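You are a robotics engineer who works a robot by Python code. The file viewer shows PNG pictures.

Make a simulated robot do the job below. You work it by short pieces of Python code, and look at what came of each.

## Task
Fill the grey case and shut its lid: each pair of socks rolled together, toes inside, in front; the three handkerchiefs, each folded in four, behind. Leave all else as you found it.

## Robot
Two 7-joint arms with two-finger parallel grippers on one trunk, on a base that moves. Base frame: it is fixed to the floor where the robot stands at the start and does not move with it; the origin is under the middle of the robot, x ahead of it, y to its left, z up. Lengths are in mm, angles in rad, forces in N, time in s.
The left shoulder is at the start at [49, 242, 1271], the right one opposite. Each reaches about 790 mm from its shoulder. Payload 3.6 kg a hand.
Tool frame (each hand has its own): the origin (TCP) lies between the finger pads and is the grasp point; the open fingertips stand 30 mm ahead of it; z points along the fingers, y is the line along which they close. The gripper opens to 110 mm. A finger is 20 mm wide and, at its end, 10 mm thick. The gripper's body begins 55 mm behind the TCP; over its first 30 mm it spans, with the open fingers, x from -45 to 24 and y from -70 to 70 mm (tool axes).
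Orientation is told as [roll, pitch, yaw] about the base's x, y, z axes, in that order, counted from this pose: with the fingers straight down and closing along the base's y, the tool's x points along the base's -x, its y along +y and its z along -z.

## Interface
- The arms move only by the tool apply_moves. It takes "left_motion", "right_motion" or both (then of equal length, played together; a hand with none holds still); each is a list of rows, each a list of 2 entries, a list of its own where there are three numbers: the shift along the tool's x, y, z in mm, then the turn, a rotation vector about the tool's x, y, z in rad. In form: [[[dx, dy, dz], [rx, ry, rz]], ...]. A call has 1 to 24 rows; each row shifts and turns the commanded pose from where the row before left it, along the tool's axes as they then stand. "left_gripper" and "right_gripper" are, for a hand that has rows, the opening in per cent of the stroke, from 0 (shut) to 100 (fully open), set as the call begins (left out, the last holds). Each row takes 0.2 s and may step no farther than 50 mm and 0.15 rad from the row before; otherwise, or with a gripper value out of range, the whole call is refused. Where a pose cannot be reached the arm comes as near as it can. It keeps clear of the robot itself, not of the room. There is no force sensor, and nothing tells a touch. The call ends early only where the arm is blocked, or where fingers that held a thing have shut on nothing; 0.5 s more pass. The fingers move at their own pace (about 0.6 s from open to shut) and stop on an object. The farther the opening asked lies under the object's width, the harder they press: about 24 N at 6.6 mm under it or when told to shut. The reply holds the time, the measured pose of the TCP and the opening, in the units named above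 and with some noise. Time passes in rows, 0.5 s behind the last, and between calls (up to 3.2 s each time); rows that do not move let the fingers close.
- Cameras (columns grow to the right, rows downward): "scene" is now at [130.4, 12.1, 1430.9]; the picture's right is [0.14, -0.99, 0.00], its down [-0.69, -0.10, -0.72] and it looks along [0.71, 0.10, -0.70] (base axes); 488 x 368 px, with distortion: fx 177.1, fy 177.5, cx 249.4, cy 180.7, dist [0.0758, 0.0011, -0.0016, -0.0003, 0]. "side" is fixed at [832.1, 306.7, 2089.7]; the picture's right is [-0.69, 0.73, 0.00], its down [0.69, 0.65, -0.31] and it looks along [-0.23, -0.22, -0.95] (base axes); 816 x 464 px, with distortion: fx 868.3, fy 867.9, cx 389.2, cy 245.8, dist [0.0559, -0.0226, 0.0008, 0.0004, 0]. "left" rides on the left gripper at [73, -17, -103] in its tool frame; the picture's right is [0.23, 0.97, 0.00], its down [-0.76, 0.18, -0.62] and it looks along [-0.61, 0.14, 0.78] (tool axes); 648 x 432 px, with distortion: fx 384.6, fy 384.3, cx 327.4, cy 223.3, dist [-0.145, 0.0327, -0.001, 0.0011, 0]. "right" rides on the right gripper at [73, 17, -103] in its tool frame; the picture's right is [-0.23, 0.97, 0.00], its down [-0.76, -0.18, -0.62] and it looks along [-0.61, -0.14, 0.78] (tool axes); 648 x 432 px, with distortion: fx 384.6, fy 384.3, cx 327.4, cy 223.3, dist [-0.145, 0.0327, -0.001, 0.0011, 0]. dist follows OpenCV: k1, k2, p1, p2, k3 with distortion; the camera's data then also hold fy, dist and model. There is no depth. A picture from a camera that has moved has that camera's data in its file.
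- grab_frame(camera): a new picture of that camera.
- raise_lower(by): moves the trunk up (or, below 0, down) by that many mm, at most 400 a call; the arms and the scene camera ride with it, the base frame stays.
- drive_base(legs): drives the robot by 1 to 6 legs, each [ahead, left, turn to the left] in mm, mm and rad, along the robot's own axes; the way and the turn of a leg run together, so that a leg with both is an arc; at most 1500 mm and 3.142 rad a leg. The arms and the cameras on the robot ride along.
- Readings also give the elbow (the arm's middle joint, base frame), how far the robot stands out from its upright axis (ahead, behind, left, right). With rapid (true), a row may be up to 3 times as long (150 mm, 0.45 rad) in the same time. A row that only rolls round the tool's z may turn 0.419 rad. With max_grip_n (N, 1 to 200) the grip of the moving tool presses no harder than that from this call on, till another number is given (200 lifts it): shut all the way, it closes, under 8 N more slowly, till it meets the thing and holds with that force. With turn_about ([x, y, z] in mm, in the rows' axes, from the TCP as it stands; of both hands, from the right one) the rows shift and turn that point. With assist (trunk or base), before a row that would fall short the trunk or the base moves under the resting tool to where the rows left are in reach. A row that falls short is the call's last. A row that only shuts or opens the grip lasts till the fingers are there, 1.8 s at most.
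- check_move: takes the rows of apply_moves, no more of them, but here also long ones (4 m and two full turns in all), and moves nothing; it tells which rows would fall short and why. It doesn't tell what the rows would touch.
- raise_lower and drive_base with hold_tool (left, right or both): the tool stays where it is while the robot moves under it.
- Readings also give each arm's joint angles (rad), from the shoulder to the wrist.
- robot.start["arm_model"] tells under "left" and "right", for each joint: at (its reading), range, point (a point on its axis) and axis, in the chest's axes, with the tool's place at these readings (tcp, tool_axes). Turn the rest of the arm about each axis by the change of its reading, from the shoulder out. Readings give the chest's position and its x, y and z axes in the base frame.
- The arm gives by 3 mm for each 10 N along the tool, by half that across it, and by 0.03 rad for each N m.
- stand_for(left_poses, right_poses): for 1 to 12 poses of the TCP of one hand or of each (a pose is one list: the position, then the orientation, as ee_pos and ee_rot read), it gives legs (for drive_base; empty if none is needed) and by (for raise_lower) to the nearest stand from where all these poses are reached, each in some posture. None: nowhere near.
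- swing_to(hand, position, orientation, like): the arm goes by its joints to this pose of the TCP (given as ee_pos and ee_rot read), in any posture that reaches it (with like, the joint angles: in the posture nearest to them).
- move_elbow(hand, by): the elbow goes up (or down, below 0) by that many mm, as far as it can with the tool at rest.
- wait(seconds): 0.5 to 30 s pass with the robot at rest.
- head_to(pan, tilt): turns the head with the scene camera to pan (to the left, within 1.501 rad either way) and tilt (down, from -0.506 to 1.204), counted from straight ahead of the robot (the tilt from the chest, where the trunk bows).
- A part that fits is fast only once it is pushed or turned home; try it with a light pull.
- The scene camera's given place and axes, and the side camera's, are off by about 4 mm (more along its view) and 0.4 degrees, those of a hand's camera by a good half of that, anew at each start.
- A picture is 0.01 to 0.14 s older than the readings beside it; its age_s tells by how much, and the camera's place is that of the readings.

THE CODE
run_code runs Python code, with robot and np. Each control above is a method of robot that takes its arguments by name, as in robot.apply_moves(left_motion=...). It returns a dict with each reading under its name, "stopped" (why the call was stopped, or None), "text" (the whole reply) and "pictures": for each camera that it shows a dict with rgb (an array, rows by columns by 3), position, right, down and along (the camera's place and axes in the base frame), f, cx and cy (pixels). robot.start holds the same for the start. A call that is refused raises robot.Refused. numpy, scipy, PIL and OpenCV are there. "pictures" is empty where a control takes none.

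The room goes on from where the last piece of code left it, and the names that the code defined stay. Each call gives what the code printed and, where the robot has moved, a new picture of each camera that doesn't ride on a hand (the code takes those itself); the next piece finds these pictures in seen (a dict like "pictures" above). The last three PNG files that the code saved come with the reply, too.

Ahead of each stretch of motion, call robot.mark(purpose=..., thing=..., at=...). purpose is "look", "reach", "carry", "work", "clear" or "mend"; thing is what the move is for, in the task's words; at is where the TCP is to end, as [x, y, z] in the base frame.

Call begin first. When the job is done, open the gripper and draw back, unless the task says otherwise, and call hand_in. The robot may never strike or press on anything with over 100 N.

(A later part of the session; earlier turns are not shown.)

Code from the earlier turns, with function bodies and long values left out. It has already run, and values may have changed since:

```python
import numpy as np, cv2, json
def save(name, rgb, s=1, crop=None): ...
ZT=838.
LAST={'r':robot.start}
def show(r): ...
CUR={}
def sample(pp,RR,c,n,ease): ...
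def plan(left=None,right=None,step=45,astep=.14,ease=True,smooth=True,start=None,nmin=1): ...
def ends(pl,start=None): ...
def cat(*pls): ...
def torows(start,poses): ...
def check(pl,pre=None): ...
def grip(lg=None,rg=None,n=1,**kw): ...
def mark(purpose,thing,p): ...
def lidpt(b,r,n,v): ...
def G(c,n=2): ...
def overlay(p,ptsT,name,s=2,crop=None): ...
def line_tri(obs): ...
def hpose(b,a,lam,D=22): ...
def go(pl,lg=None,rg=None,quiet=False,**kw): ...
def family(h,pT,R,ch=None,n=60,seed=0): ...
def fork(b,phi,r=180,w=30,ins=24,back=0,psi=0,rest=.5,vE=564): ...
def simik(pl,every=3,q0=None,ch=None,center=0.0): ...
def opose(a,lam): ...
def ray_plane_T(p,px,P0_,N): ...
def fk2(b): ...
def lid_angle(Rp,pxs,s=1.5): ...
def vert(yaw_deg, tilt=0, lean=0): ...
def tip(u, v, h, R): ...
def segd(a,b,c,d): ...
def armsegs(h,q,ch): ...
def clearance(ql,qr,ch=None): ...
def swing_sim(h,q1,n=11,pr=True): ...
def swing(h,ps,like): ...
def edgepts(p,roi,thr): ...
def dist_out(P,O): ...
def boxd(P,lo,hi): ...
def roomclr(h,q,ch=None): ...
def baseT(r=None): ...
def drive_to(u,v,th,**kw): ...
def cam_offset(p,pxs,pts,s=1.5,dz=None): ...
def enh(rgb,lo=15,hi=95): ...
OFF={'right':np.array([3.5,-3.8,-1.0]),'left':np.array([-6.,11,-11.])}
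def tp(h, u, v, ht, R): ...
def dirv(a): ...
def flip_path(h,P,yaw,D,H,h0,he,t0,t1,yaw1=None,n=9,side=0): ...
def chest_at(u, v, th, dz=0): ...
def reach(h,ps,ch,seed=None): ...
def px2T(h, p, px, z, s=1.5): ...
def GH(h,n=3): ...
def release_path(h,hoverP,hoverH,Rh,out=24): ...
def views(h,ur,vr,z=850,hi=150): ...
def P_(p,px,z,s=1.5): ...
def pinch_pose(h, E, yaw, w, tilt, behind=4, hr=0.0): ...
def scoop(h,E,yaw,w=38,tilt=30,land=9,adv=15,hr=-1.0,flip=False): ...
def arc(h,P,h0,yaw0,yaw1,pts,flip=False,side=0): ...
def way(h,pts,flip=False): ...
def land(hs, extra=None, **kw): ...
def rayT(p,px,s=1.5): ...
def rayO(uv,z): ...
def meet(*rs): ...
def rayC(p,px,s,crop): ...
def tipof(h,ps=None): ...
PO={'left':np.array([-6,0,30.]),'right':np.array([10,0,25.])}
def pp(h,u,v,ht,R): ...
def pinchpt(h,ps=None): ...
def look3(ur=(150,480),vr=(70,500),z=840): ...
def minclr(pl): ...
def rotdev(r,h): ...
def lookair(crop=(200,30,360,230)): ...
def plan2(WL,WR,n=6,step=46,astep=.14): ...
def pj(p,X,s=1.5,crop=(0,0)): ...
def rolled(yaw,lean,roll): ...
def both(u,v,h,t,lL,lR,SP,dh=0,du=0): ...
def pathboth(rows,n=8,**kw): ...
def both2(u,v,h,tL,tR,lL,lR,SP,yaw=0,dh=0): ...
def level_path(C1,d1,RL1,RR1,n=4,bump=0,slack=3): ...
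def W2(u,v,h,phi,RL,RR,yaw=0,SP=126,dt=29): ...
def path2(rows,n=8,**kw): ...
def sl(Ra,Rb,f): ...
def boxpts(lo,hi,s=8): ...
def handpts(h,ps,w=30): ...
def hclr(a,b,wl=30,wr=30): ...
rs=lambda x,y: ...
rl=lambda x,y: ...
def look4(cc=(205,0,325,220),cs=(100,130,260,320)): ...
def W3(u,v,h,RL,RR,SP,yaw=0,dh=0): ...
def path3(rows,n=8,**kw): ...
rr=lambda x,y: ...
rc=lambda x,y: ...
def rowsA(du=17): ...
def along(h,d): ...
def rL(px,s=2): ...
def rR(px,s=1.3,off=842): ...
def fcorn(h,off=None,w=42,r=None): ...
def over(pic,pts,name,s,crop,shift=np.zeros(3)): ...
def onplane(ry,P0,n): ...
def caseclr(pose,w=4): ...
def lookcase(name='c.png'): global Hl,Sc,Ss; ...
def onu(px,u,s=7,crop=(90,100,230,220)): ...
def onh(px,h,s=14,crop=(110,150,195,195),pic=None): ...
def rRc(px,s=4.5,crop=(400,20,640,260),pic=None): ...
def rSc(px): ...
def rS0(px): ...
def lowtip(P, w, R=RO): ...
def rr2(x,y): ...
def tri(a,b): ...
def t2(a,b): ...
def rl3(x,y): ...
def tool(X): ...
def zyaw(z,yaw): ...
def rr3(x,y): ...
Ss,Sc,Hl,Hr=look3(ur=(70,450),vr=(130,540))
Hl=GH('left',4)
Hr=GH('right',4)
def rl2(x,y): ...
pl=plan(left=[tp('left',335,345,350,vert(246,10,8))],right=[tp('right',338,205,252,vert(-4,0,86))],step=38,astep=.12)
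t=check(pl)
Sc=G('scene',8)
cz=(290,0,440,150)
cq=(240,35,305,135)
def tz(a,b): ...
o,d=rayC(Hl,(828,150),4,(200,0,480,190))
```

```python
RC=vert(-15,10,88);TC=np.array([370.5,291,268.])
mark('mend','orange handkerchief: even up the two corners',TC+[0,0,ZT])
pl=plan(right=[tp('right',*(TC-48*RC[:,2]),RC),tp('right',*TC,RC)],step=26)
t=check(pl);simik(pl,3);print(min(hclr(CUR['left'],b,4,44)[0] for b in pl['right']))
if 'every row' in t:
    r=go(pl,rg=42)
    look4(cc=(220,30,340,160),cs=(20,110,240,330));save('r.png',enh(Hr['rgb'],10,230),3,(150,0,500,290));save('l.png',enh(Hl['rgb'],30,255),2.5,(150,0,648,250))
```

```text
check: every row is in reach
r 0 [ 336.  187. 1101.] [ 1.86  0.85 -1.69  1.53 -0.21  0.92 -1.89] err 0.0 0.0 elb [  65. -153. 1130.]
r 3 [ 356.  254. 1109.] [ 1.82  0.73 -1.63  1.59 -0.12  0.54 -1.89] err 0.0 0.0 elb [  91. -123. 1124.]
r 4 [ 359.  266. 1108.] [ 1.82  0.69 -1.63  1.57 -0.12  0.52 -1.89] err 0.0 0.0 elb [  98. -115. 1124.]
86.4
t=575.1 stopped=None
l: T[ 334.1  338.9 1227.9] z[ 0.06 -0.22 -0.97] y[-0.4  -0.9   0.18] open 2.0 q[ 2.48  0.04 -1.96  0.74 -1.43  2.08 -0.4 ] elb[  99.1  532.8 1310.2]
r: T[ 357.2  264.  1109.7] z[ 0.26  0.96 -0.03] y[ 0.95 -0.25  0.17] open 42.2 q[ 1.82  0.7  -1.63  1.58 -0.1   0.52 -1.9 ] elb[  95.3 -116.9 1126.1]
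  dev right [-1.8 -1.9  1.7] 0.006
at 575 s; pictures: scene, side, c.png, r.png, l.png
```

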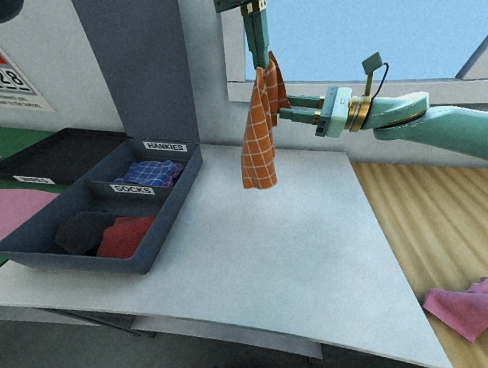

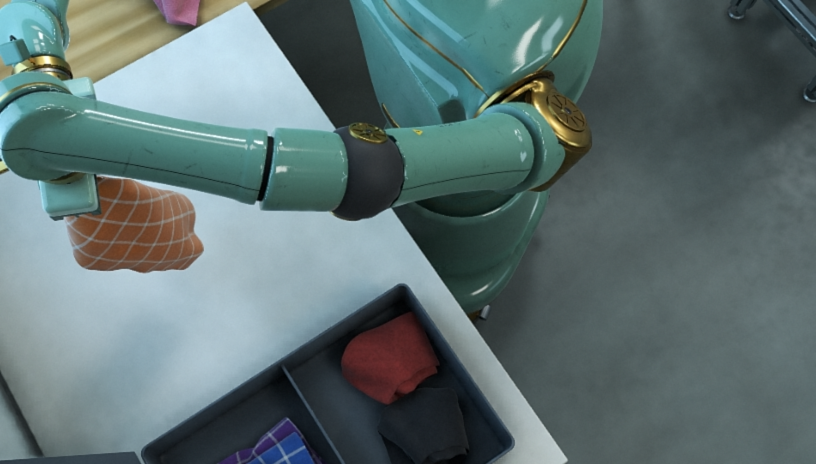

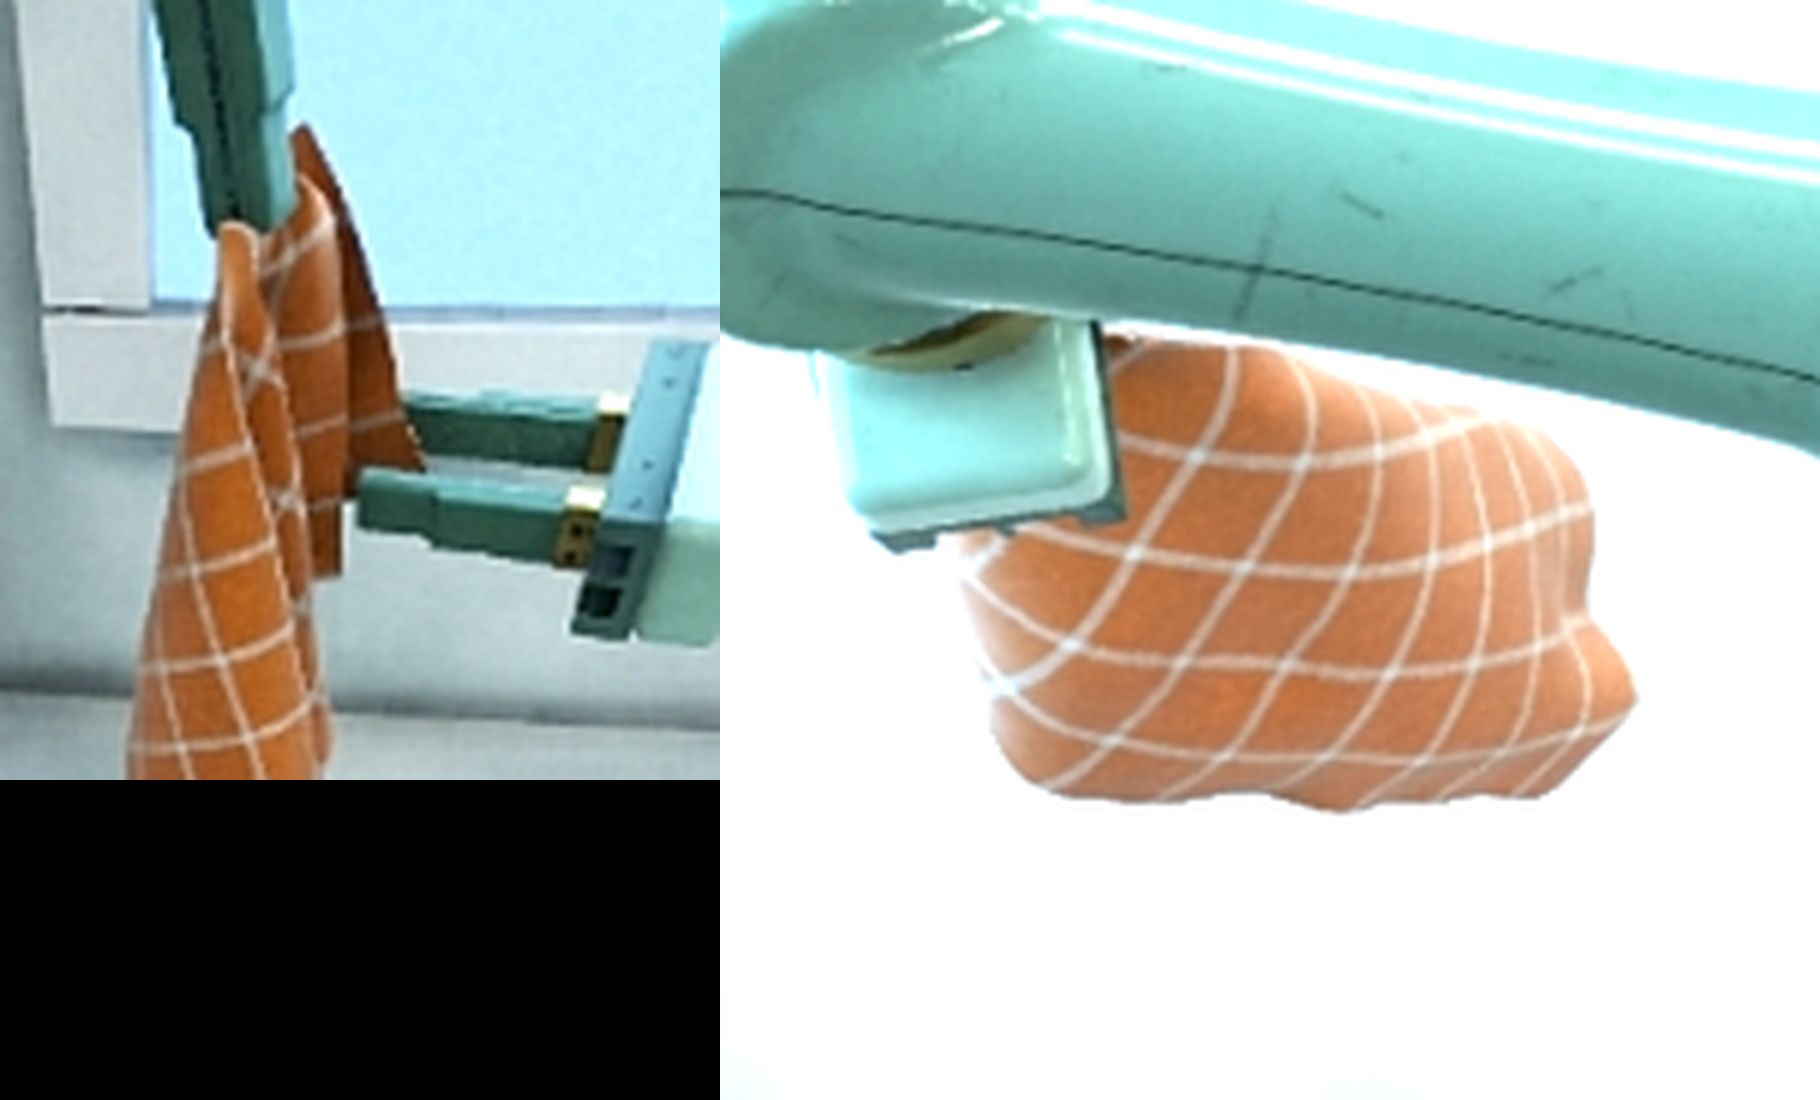

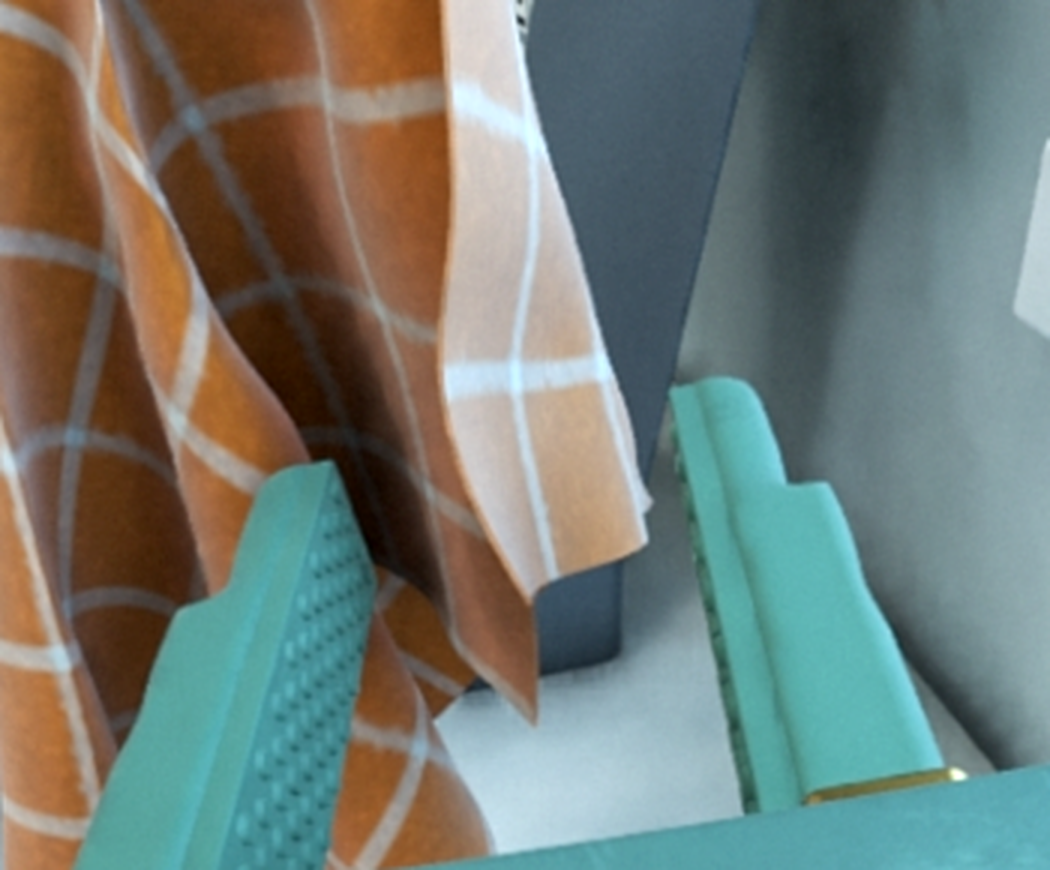

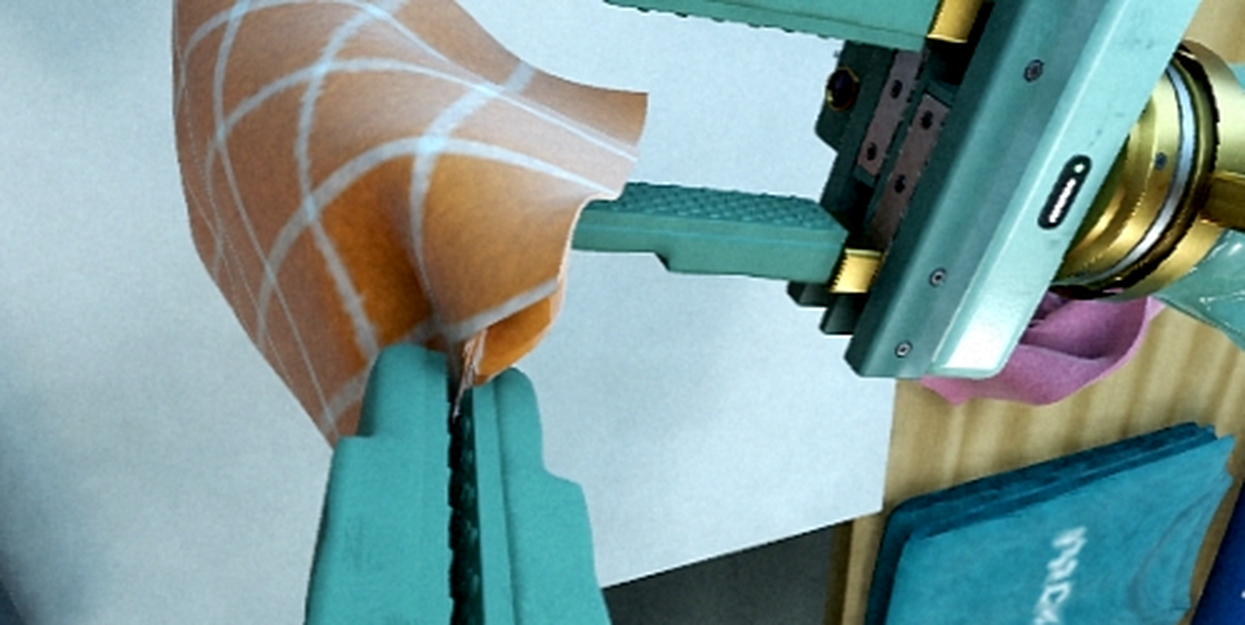

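```python
p,R=CUR['right']
r=go({'right':[(p+R@np.array([0,0,3.]),R)]*2},rg=0)
pl=plan(left=[tp('left',335,345,350,vert(186,-2,8))],right=[tp('right',368,298,250,vert(-8,5,90)),tp('right',358,308,232,vert(4,0,92))],step=30,astep=.13)
t=check(pl)
print([round(np.linalg.norm(tipof('left',a)+10*a[1][:,0]-tipof('right',b)-10*b[1][:,0])) for a,b in zip(pl['left'],pl['right'])],[hclr(a,b,4,4)[0] for a,b in zip(pl['left'],pl['right'])])
```

```text
t=576.0 stopped=None
l: T[ 334.   339.  1227.9] z[ 0.06 -0.22 -0.97] y[-0.4  -0.9   0.18] open 2.0 q[ 2.48  0.04 -1.96  0.74 -1.43  2.08 -0.4 ] elb[  99.1  532.8 1310.2]
r: T[ 358.1  267.2 1109.6] z[ 0.26  0.96 -0.03] y[ 0.95 -0.25  0.17] open 1.8 q[ 1.82  0.7  -1.63  1.57 -0.1   0.52 -1.9 ] elb[  97.6 -114.4 1126. ]
  dev right [-1.8 -1.6  1.7] 0.005
check: every row is in reach
[93, 97, 100, 103, 106, 108, 110, 113, 114, 115] [np.float64(89.2), np.float64(93.4), np.float64(97.3), np.float64(100.7), np.float64(103.7), np.float64(106.4), np.float64(108.8), np.float64(110.9), np.float64(112.7), np.float64(113.4)]
at 576 s; pictures: scene, side
```

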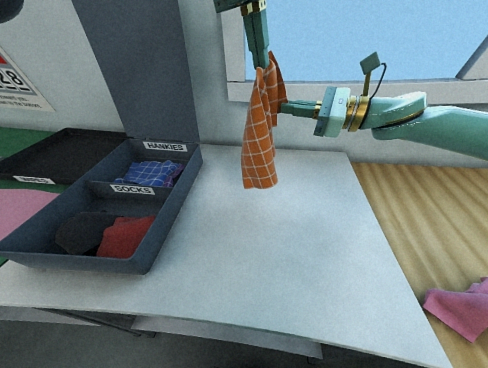

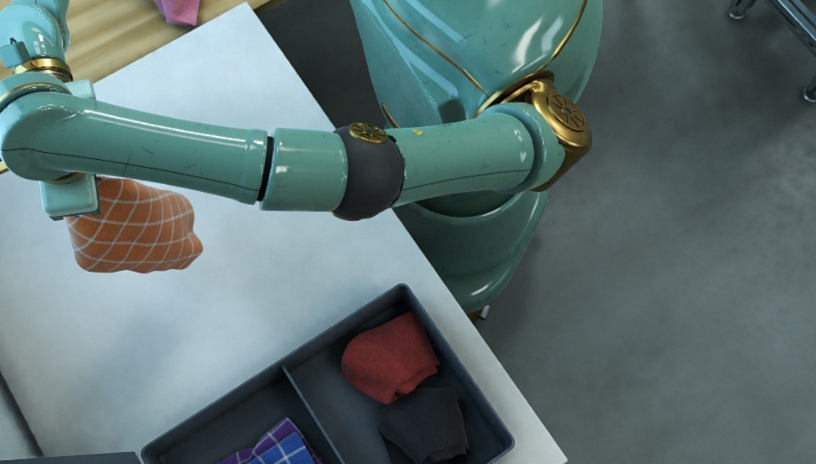

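```python
r=go(pl)
look4(cc=(205,20,340,200),cs=(20,110,240,330));save('r.png',enh(Hr['rgb'],10,230),2.5,(100,0,540,300));save('l.png',enh(Hl['rgb'],60,255),3.5,(170,0,520,200))
```

```text
t=578.7 stopped=None
l: T[ 335.2  336.3 1227.3] z[ 0.05 -0.13 -0.99] y[-0.99 -0.1  -0.04] open 2.0 q[ 2.48 -0.04 -2.01  0.61 -1.51  2.21 -1.58] elb[  98.5  505.8 1305.9]
r: T[ 354.7  281.1 1072.4] z[-0.07  1.    0.05] y[1.   0.07 0.  ] open 1.8 q[ 1.71  0.51 -1.62  1.21 -0.21  1.14 -2.04] elb[ 125.8  -65.3 1095. ]
  dev right [-1.9 -0.8  2.4] 0.012
at 580 s; pictures: scene, side, c.png, r.png, l.png
```

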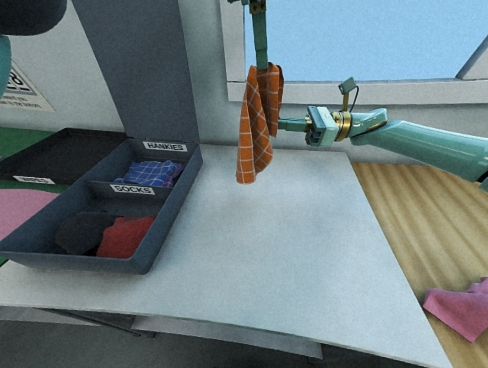

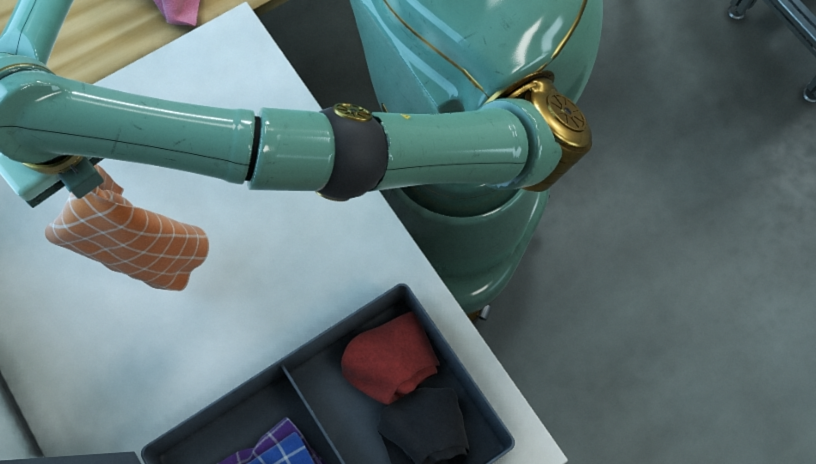

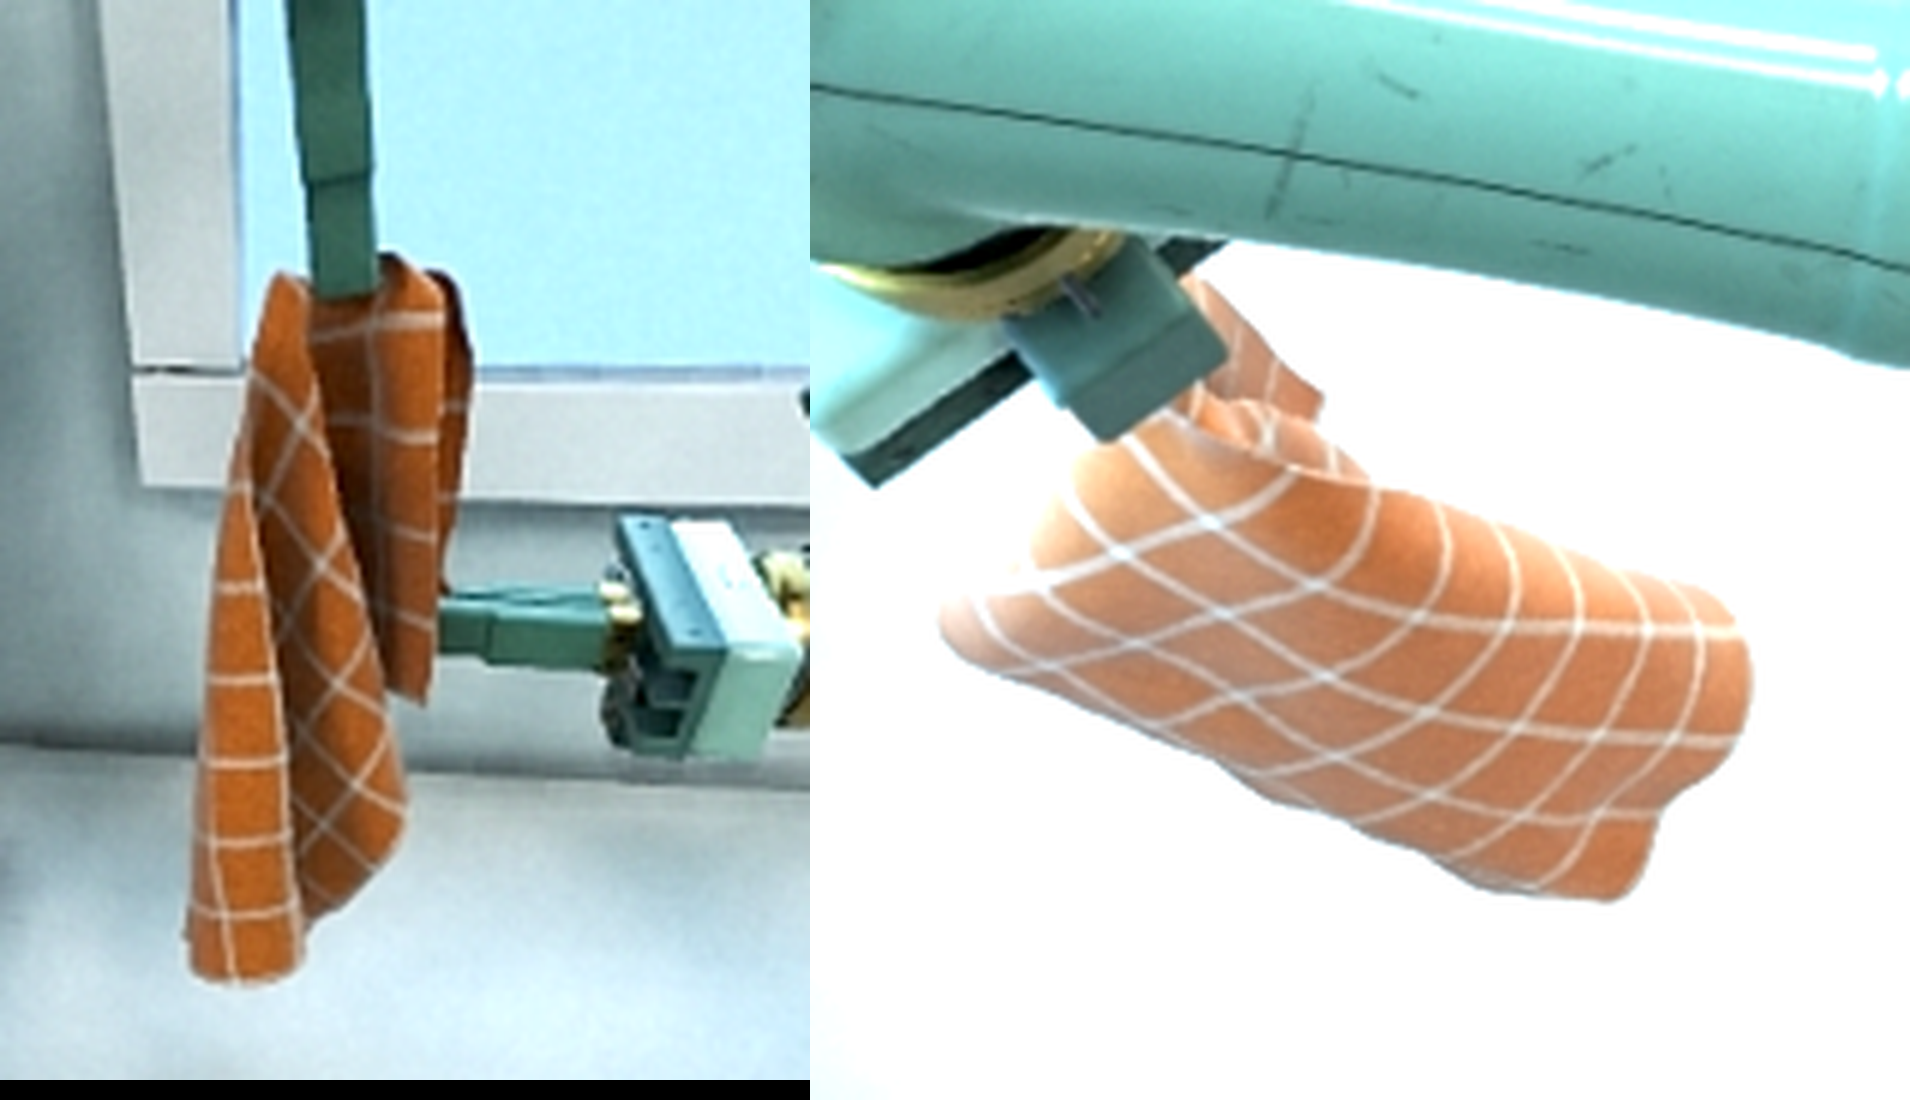

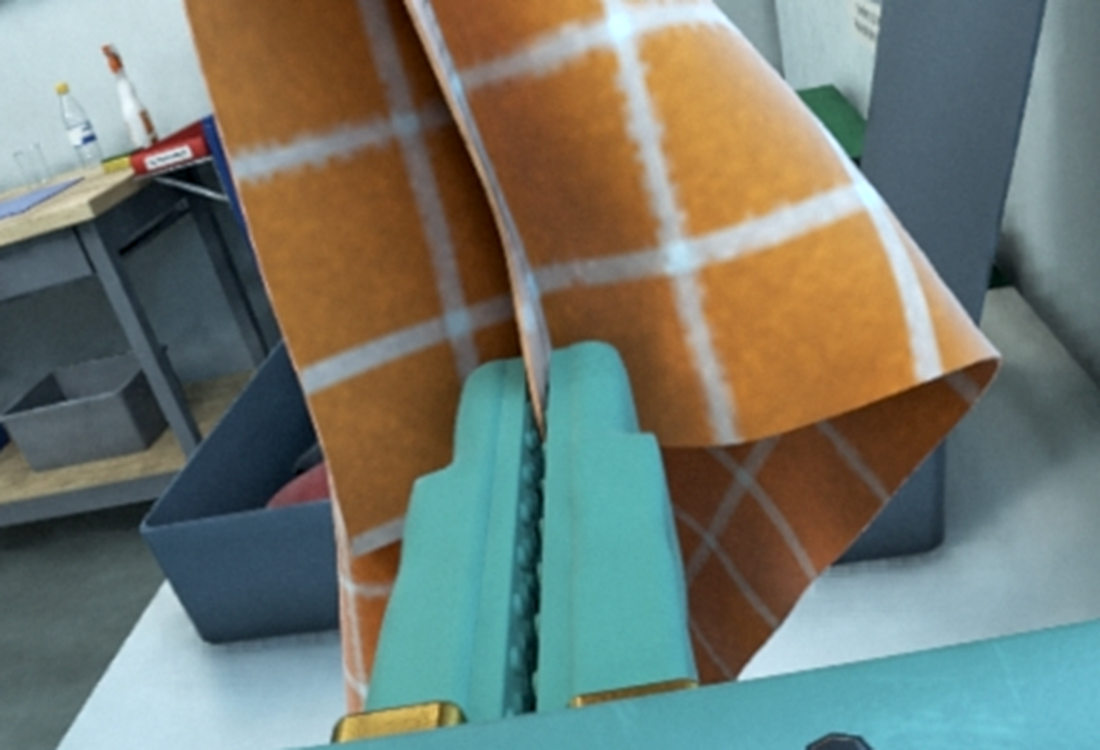

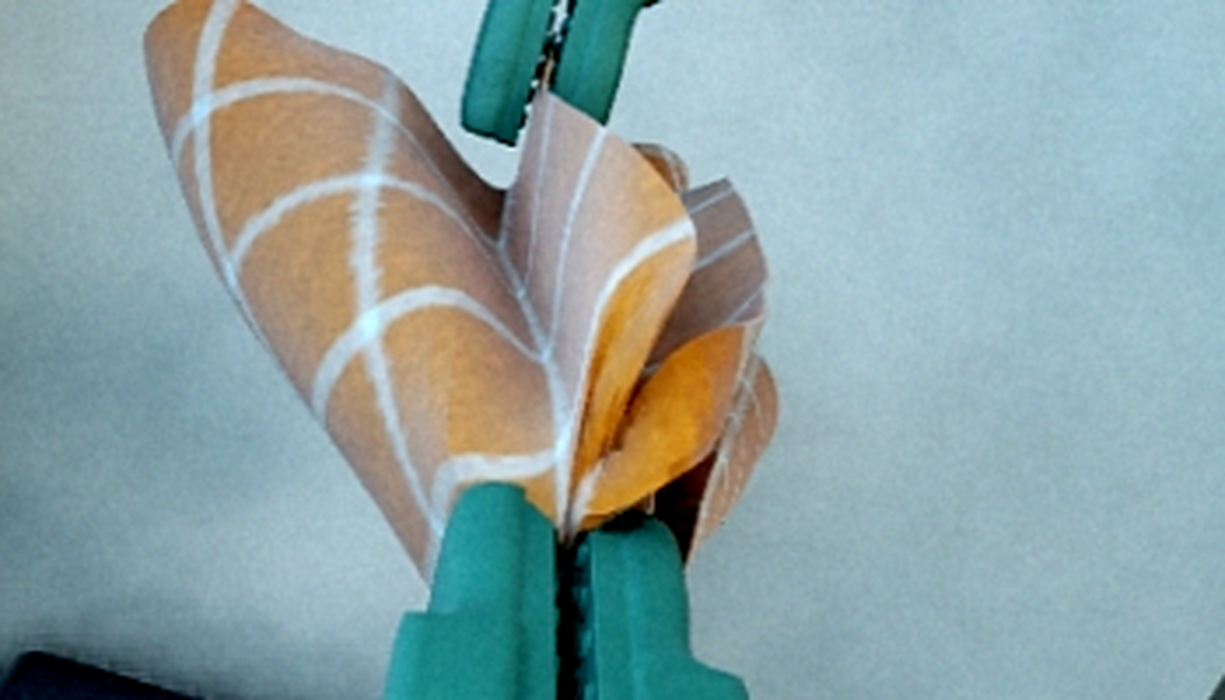

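```python
import inspect
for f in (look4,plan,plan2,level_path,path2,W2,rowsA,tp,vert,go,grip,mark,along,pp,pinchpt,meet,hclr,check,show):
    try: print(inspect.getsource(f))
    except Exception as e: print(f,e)
show()
look4((205,20,340,200),None) if False else None
```

```text
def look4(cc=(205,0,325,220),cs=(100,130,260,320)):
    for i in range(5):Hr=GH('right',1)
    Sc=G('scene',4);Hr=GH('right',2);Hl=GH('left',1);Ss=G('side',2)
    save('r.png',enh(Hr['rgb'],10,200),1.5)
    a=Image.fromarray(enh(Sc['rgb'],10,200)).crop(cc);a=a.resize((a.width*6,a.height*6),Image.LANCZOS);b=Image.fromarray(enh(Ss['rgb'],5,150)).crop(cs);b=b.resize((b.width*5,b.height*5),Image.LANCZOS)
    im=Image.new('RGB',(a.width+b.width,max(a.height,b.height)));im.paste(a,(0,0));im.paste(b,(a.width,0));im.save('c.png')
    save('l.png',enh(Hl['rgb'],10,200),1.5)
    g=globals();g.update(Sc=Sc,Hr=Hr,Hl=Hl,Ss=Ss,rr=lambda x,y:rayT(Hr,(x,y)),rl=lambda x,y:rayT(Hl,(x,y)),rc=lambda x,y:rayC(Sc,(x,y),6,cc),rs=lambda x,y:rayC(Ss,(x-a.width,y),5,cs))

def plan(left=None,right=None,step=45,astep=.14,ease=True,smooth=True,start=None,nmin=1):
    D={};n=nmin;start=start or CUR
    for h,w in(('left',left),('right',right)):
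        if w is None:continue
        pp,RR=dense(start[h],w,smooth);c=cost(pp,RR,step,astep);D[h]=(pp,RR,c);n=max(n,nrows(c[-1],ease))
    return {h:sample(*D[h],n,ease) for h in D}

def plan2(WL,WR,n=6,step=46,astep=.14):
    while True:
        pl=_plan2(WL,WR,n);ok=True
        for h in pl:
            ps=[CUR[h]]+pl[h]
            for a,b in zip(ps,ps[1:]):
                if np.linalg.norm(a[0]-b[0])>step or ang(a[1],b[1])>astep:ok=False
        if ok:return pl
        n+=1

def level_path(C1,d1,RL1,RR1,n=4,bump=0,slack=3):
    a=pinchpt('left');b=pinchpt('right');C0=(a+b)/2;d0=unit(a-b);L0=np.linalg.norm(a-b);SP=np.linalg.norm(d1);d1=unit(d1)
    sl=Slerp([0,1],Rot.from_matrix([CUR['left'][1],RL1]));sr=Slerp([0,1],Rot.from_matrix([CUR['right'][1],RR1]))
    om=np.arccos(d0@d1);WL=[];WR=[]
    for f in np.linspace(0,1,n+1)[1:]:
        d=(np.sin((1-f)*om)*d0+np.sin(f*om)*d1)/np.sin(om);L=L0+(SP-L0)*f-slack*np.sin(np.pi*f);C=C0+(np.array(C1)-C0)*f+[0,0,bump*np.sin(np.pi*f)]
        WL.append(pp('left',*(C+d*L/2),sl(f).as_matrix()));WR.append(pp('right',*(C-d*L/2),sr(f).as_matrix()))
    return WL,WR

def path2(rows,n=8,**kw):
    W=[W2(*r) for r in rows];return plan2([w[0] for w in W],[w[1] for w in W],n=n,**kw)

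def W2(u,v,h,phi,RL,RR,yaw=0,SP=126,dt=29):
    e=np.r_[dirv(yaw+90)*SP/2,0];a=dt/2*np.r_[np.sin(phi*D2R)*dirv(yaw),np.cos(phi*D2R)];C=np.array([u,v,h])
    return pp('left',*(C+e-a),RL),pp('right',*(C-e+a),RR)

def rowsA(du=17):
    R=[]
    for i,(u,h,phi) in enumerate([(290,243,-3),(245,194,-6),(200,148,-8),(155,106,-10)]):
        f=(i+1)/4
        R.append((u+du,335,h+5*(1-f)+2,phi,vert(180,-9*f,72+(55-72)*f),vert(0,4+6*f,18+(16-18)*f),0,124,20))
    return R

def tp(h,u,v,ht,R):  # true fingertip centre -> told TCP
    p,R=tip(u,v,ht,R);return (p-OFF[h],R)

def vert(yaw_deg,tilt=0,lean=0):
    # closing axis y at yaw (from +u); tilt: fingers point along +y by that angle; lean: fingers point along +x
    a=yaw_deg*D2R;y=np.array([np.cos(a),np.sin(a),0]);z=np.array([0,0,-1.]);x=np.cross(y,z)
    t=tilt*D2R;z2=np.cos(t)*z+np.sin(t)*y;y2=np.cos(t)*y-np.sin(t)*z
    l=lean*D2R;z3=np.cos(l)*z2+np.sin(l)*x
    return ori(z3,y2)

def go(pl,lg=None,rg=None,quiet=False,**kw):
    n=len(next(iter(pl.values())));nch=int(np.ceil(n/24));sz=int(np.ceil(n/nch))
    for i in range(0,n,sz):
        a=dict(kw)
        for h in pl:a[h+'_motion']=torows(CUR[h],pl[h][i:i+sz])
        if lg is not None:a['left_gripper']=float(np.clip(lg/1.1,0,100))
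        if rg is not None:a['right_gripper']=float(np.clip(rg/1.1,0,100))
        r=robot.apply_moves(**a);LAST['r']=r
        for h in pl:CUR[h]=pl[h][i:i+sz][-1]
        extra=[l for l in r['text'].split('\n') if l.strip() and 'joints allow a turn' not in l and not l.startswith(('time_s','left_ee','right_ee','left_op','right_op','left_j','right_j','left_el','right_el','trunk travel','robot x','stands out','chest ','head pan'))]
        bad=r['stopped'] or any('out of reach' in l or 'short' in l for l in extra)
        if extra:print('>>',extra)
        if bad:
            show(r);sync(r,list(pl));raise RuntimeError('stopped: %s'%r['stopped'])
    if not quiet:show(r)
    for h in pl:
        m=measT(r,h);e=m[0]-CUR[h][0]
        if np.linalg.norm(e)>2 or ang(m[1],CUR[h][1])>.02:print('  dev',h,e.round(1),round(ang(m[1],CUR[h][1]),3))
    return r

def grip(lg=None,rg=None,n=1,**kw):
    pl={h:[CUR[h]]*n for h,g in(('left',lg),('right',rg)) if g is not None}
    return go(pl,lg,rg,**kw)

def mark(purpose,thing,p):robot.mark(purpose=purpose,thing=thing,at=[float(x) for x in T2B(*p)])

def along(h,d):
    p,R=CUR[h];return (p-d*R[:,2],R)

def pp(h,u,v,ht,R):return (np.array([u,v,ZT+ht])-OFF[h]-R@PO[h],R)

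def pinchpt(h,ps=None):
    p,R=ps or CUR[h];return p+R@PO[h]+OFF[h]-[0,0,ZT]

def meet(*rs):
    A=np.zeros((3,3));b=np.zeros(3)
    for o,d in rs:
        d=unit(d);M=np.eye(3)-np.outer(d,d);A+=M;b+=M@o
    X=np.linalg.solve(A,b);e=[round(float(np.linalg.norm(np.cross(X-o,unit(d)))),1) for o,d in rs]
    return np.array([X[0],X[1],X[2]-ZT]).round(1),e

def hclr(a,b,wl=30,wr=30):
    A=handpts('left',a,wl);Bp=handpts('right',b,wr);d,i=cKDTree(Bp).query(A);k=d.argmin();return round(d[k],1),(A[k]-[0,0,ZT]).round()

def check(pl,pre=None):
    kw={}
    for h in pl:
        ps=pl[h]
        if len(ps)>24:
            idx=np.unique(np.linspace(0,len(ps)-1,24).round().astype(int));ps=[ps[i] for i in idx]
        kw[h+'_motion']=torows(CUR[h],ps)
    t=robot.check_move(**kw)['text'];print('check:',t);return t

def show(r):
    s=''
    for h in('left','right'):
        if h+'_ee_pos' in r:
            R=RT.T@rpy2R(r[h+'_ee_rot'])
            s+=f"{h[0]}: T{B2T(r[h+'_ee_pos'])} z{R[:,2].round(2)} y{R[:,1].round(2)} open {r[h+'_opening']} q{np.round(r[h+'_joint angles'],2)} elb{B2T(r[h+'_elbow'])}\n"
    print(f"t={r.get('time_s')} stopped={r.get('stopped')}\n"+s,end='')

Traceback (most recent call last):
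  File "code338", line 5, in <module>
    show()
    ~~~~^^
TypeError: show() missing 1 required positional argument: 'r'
at 580 s; pictures: none, as the robot has not moved
```

```python
show(LAST['r']);print(OFF,PO)
look4((205,20,340,200))
```

```text
t=578.7 stopped=None
l: T[ 335.2  336.3 1227.3] z[ 0.05 -0.13 -0.99] y[-0.99 -0.1  -0.04] open 2.0 q[ 2.48 -0.04 -2.01  0.61 -1.51  2.21 -1.58] elb[  98.5  505.8 1305.9]
r: T[ 354.7  281.1 1072.4] z[-0.07  1.    0.05] y[1.   0.07 0.  ] open 1.8 q[ 1.71  0.51 -1.62  1.21 -0.21  1.14 -2.04] elb[ 125.8  -65.3 1095. ]
{'right': array([ 3.5, -3.8, -1. ]), 'left': array([ -1.,  12., -11.])} {'left': array([ 0.,  0., 30.]), 'right': array([ 0.,  0., 30.])}
at 580 s; pictures: r.png, c.png, l.png
```

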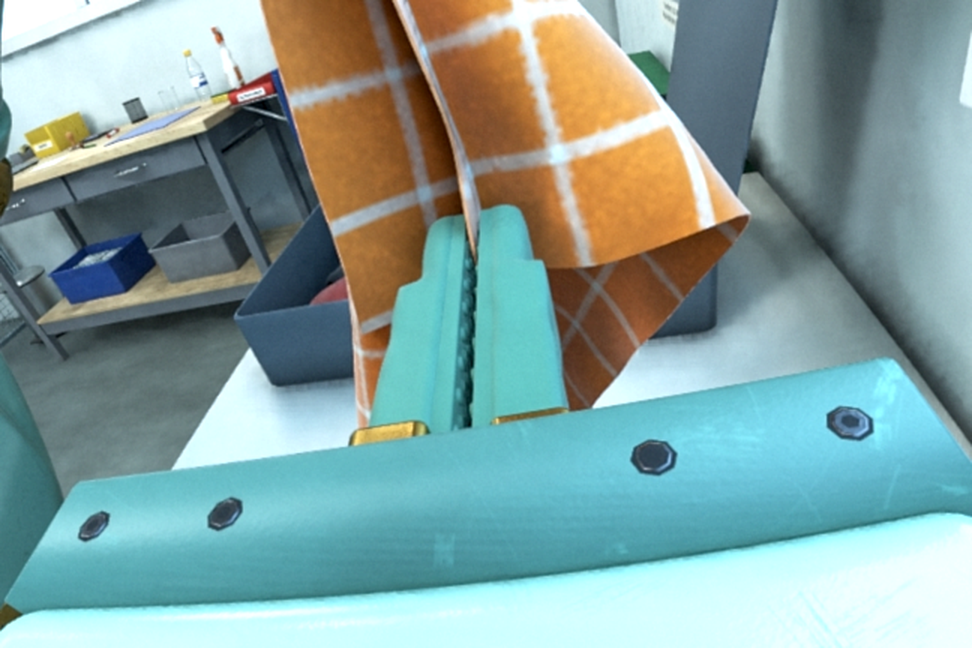

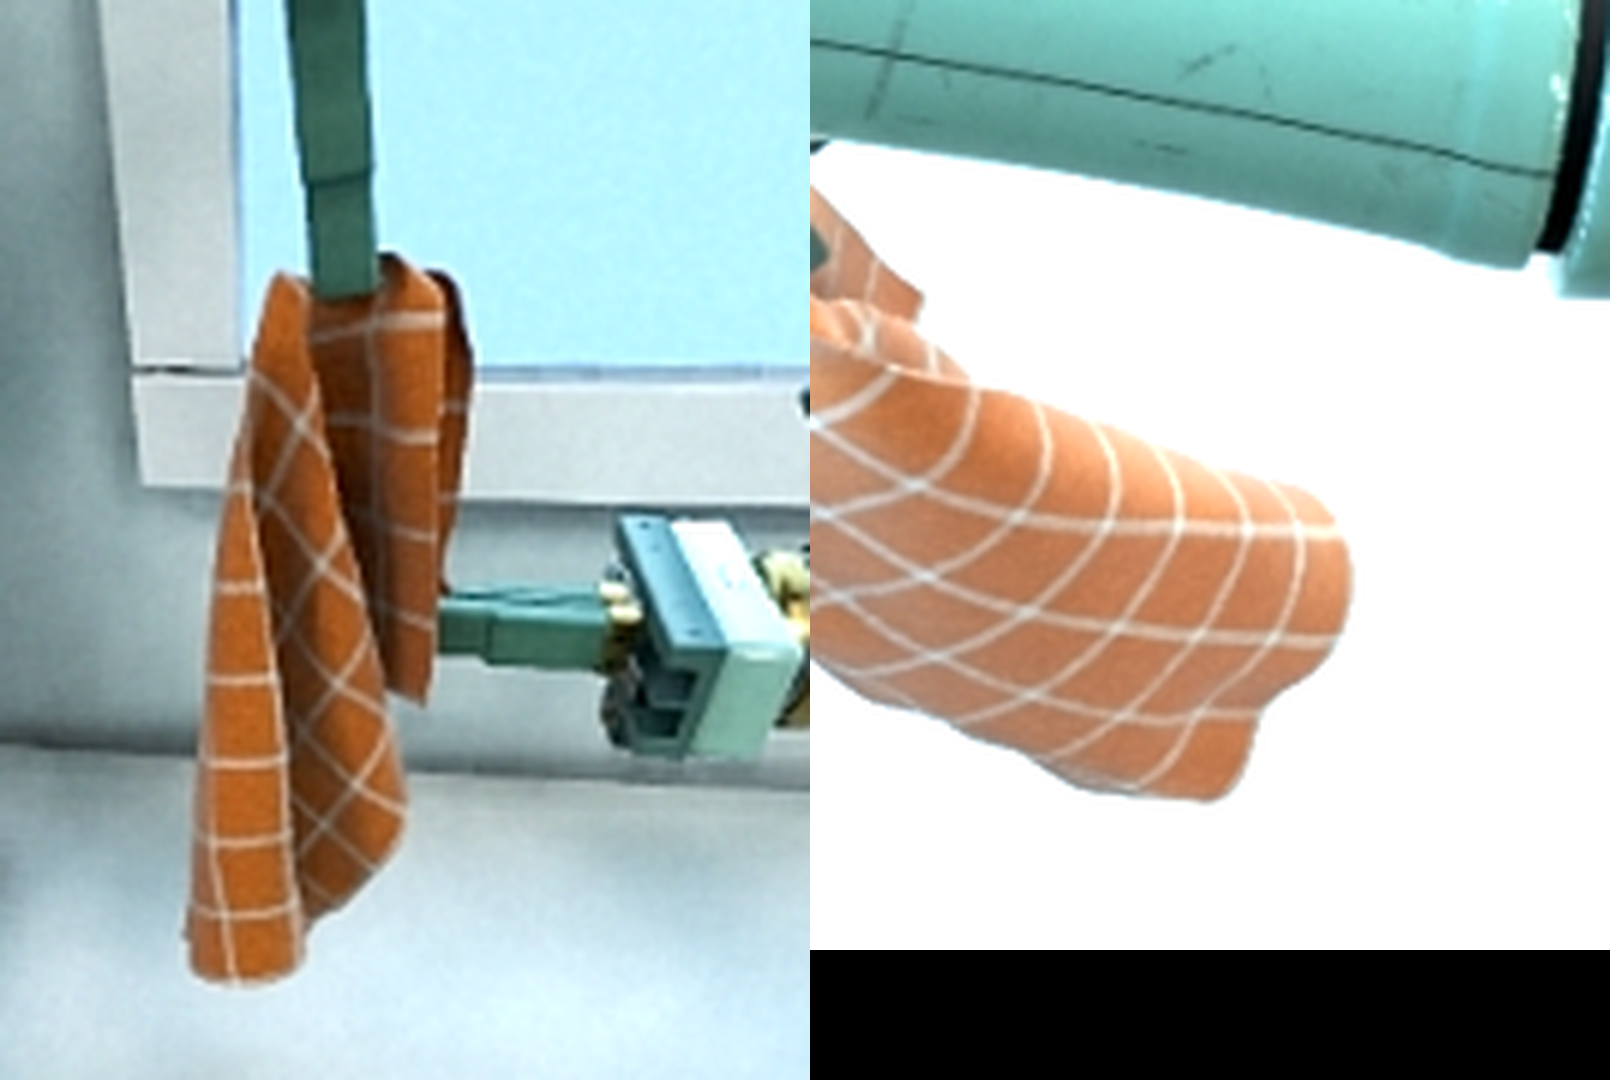

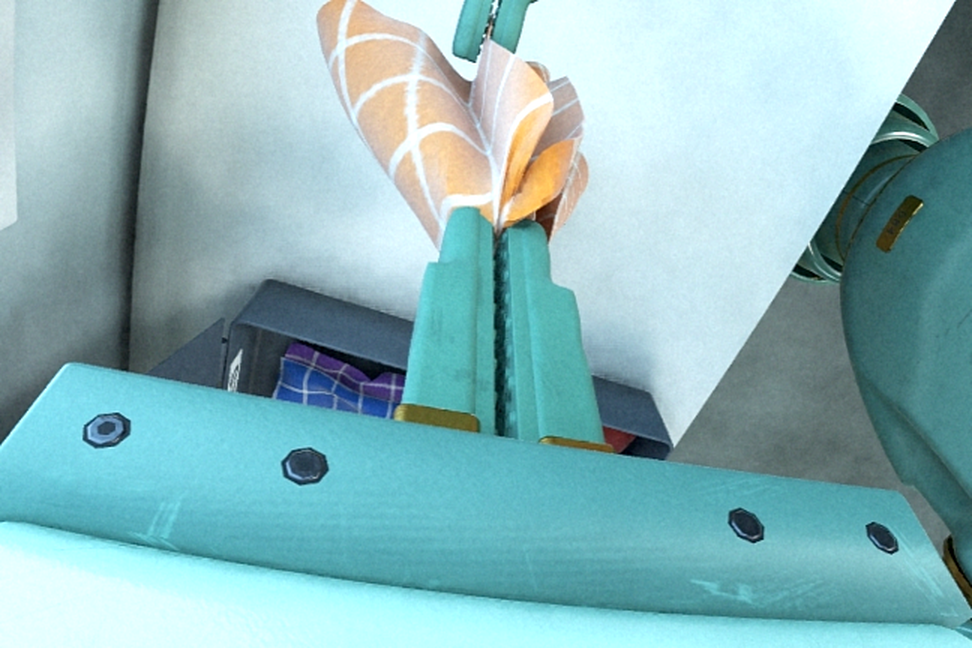

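```python
def offray(r,h):return (r[0]+OFF[h],r[1])
print(meet(rc(425,707),rl(567,77)));print(meet(rc(425,707),offray(rl(567,77),'left')))
# near-edge marks: scene lines at y=321,436,540,626 ; right cam (290,103),(330,228),(358,328)
for s,r in (((440,436),(290,103)),((438,540),(290,103)),((438,540),(330,228)),((434,626),(330,228)),((434,626),(358,328))):
    print(s,r,meet(rc(*s),offray(rr(*r),'right')))
save('r.png',enh(Hr['rgb'],10,200),4,(160,0,400,300))
save('l.png',enh(Hl['rgb'],10,240),4,(200,0,420,200))
save('s.png',enh(Ss['rgb'],5,200),4,(40,100,300,330))
```

```text
(array([314.7, 303.7, 223.1]), [1.5, 1.5])
(array([314.9, 309.4, 223.4]), [7.2, 7.2])
(440, 436) (290, 103) (array([328.7, 302.1, 298.4]), [17.1, 17.1])
(438, 540) (290, 103) (array([321.1, 303.7, 283.2]), [1.5, 1.5])
(438, 540) (330, 228) (array([330.5, 296.2, 266.5]), [15.1, 15.1])
(434, 626) (330, 228) (array([320.4, 301.1, 251.5]), [2.0, 2.0])
(434, 626) (358, 328) (array([328.8, 292.9, 237.5]), [13.6, 13.6])
at 580 s; pictures: r.png, l.png, s.png
```

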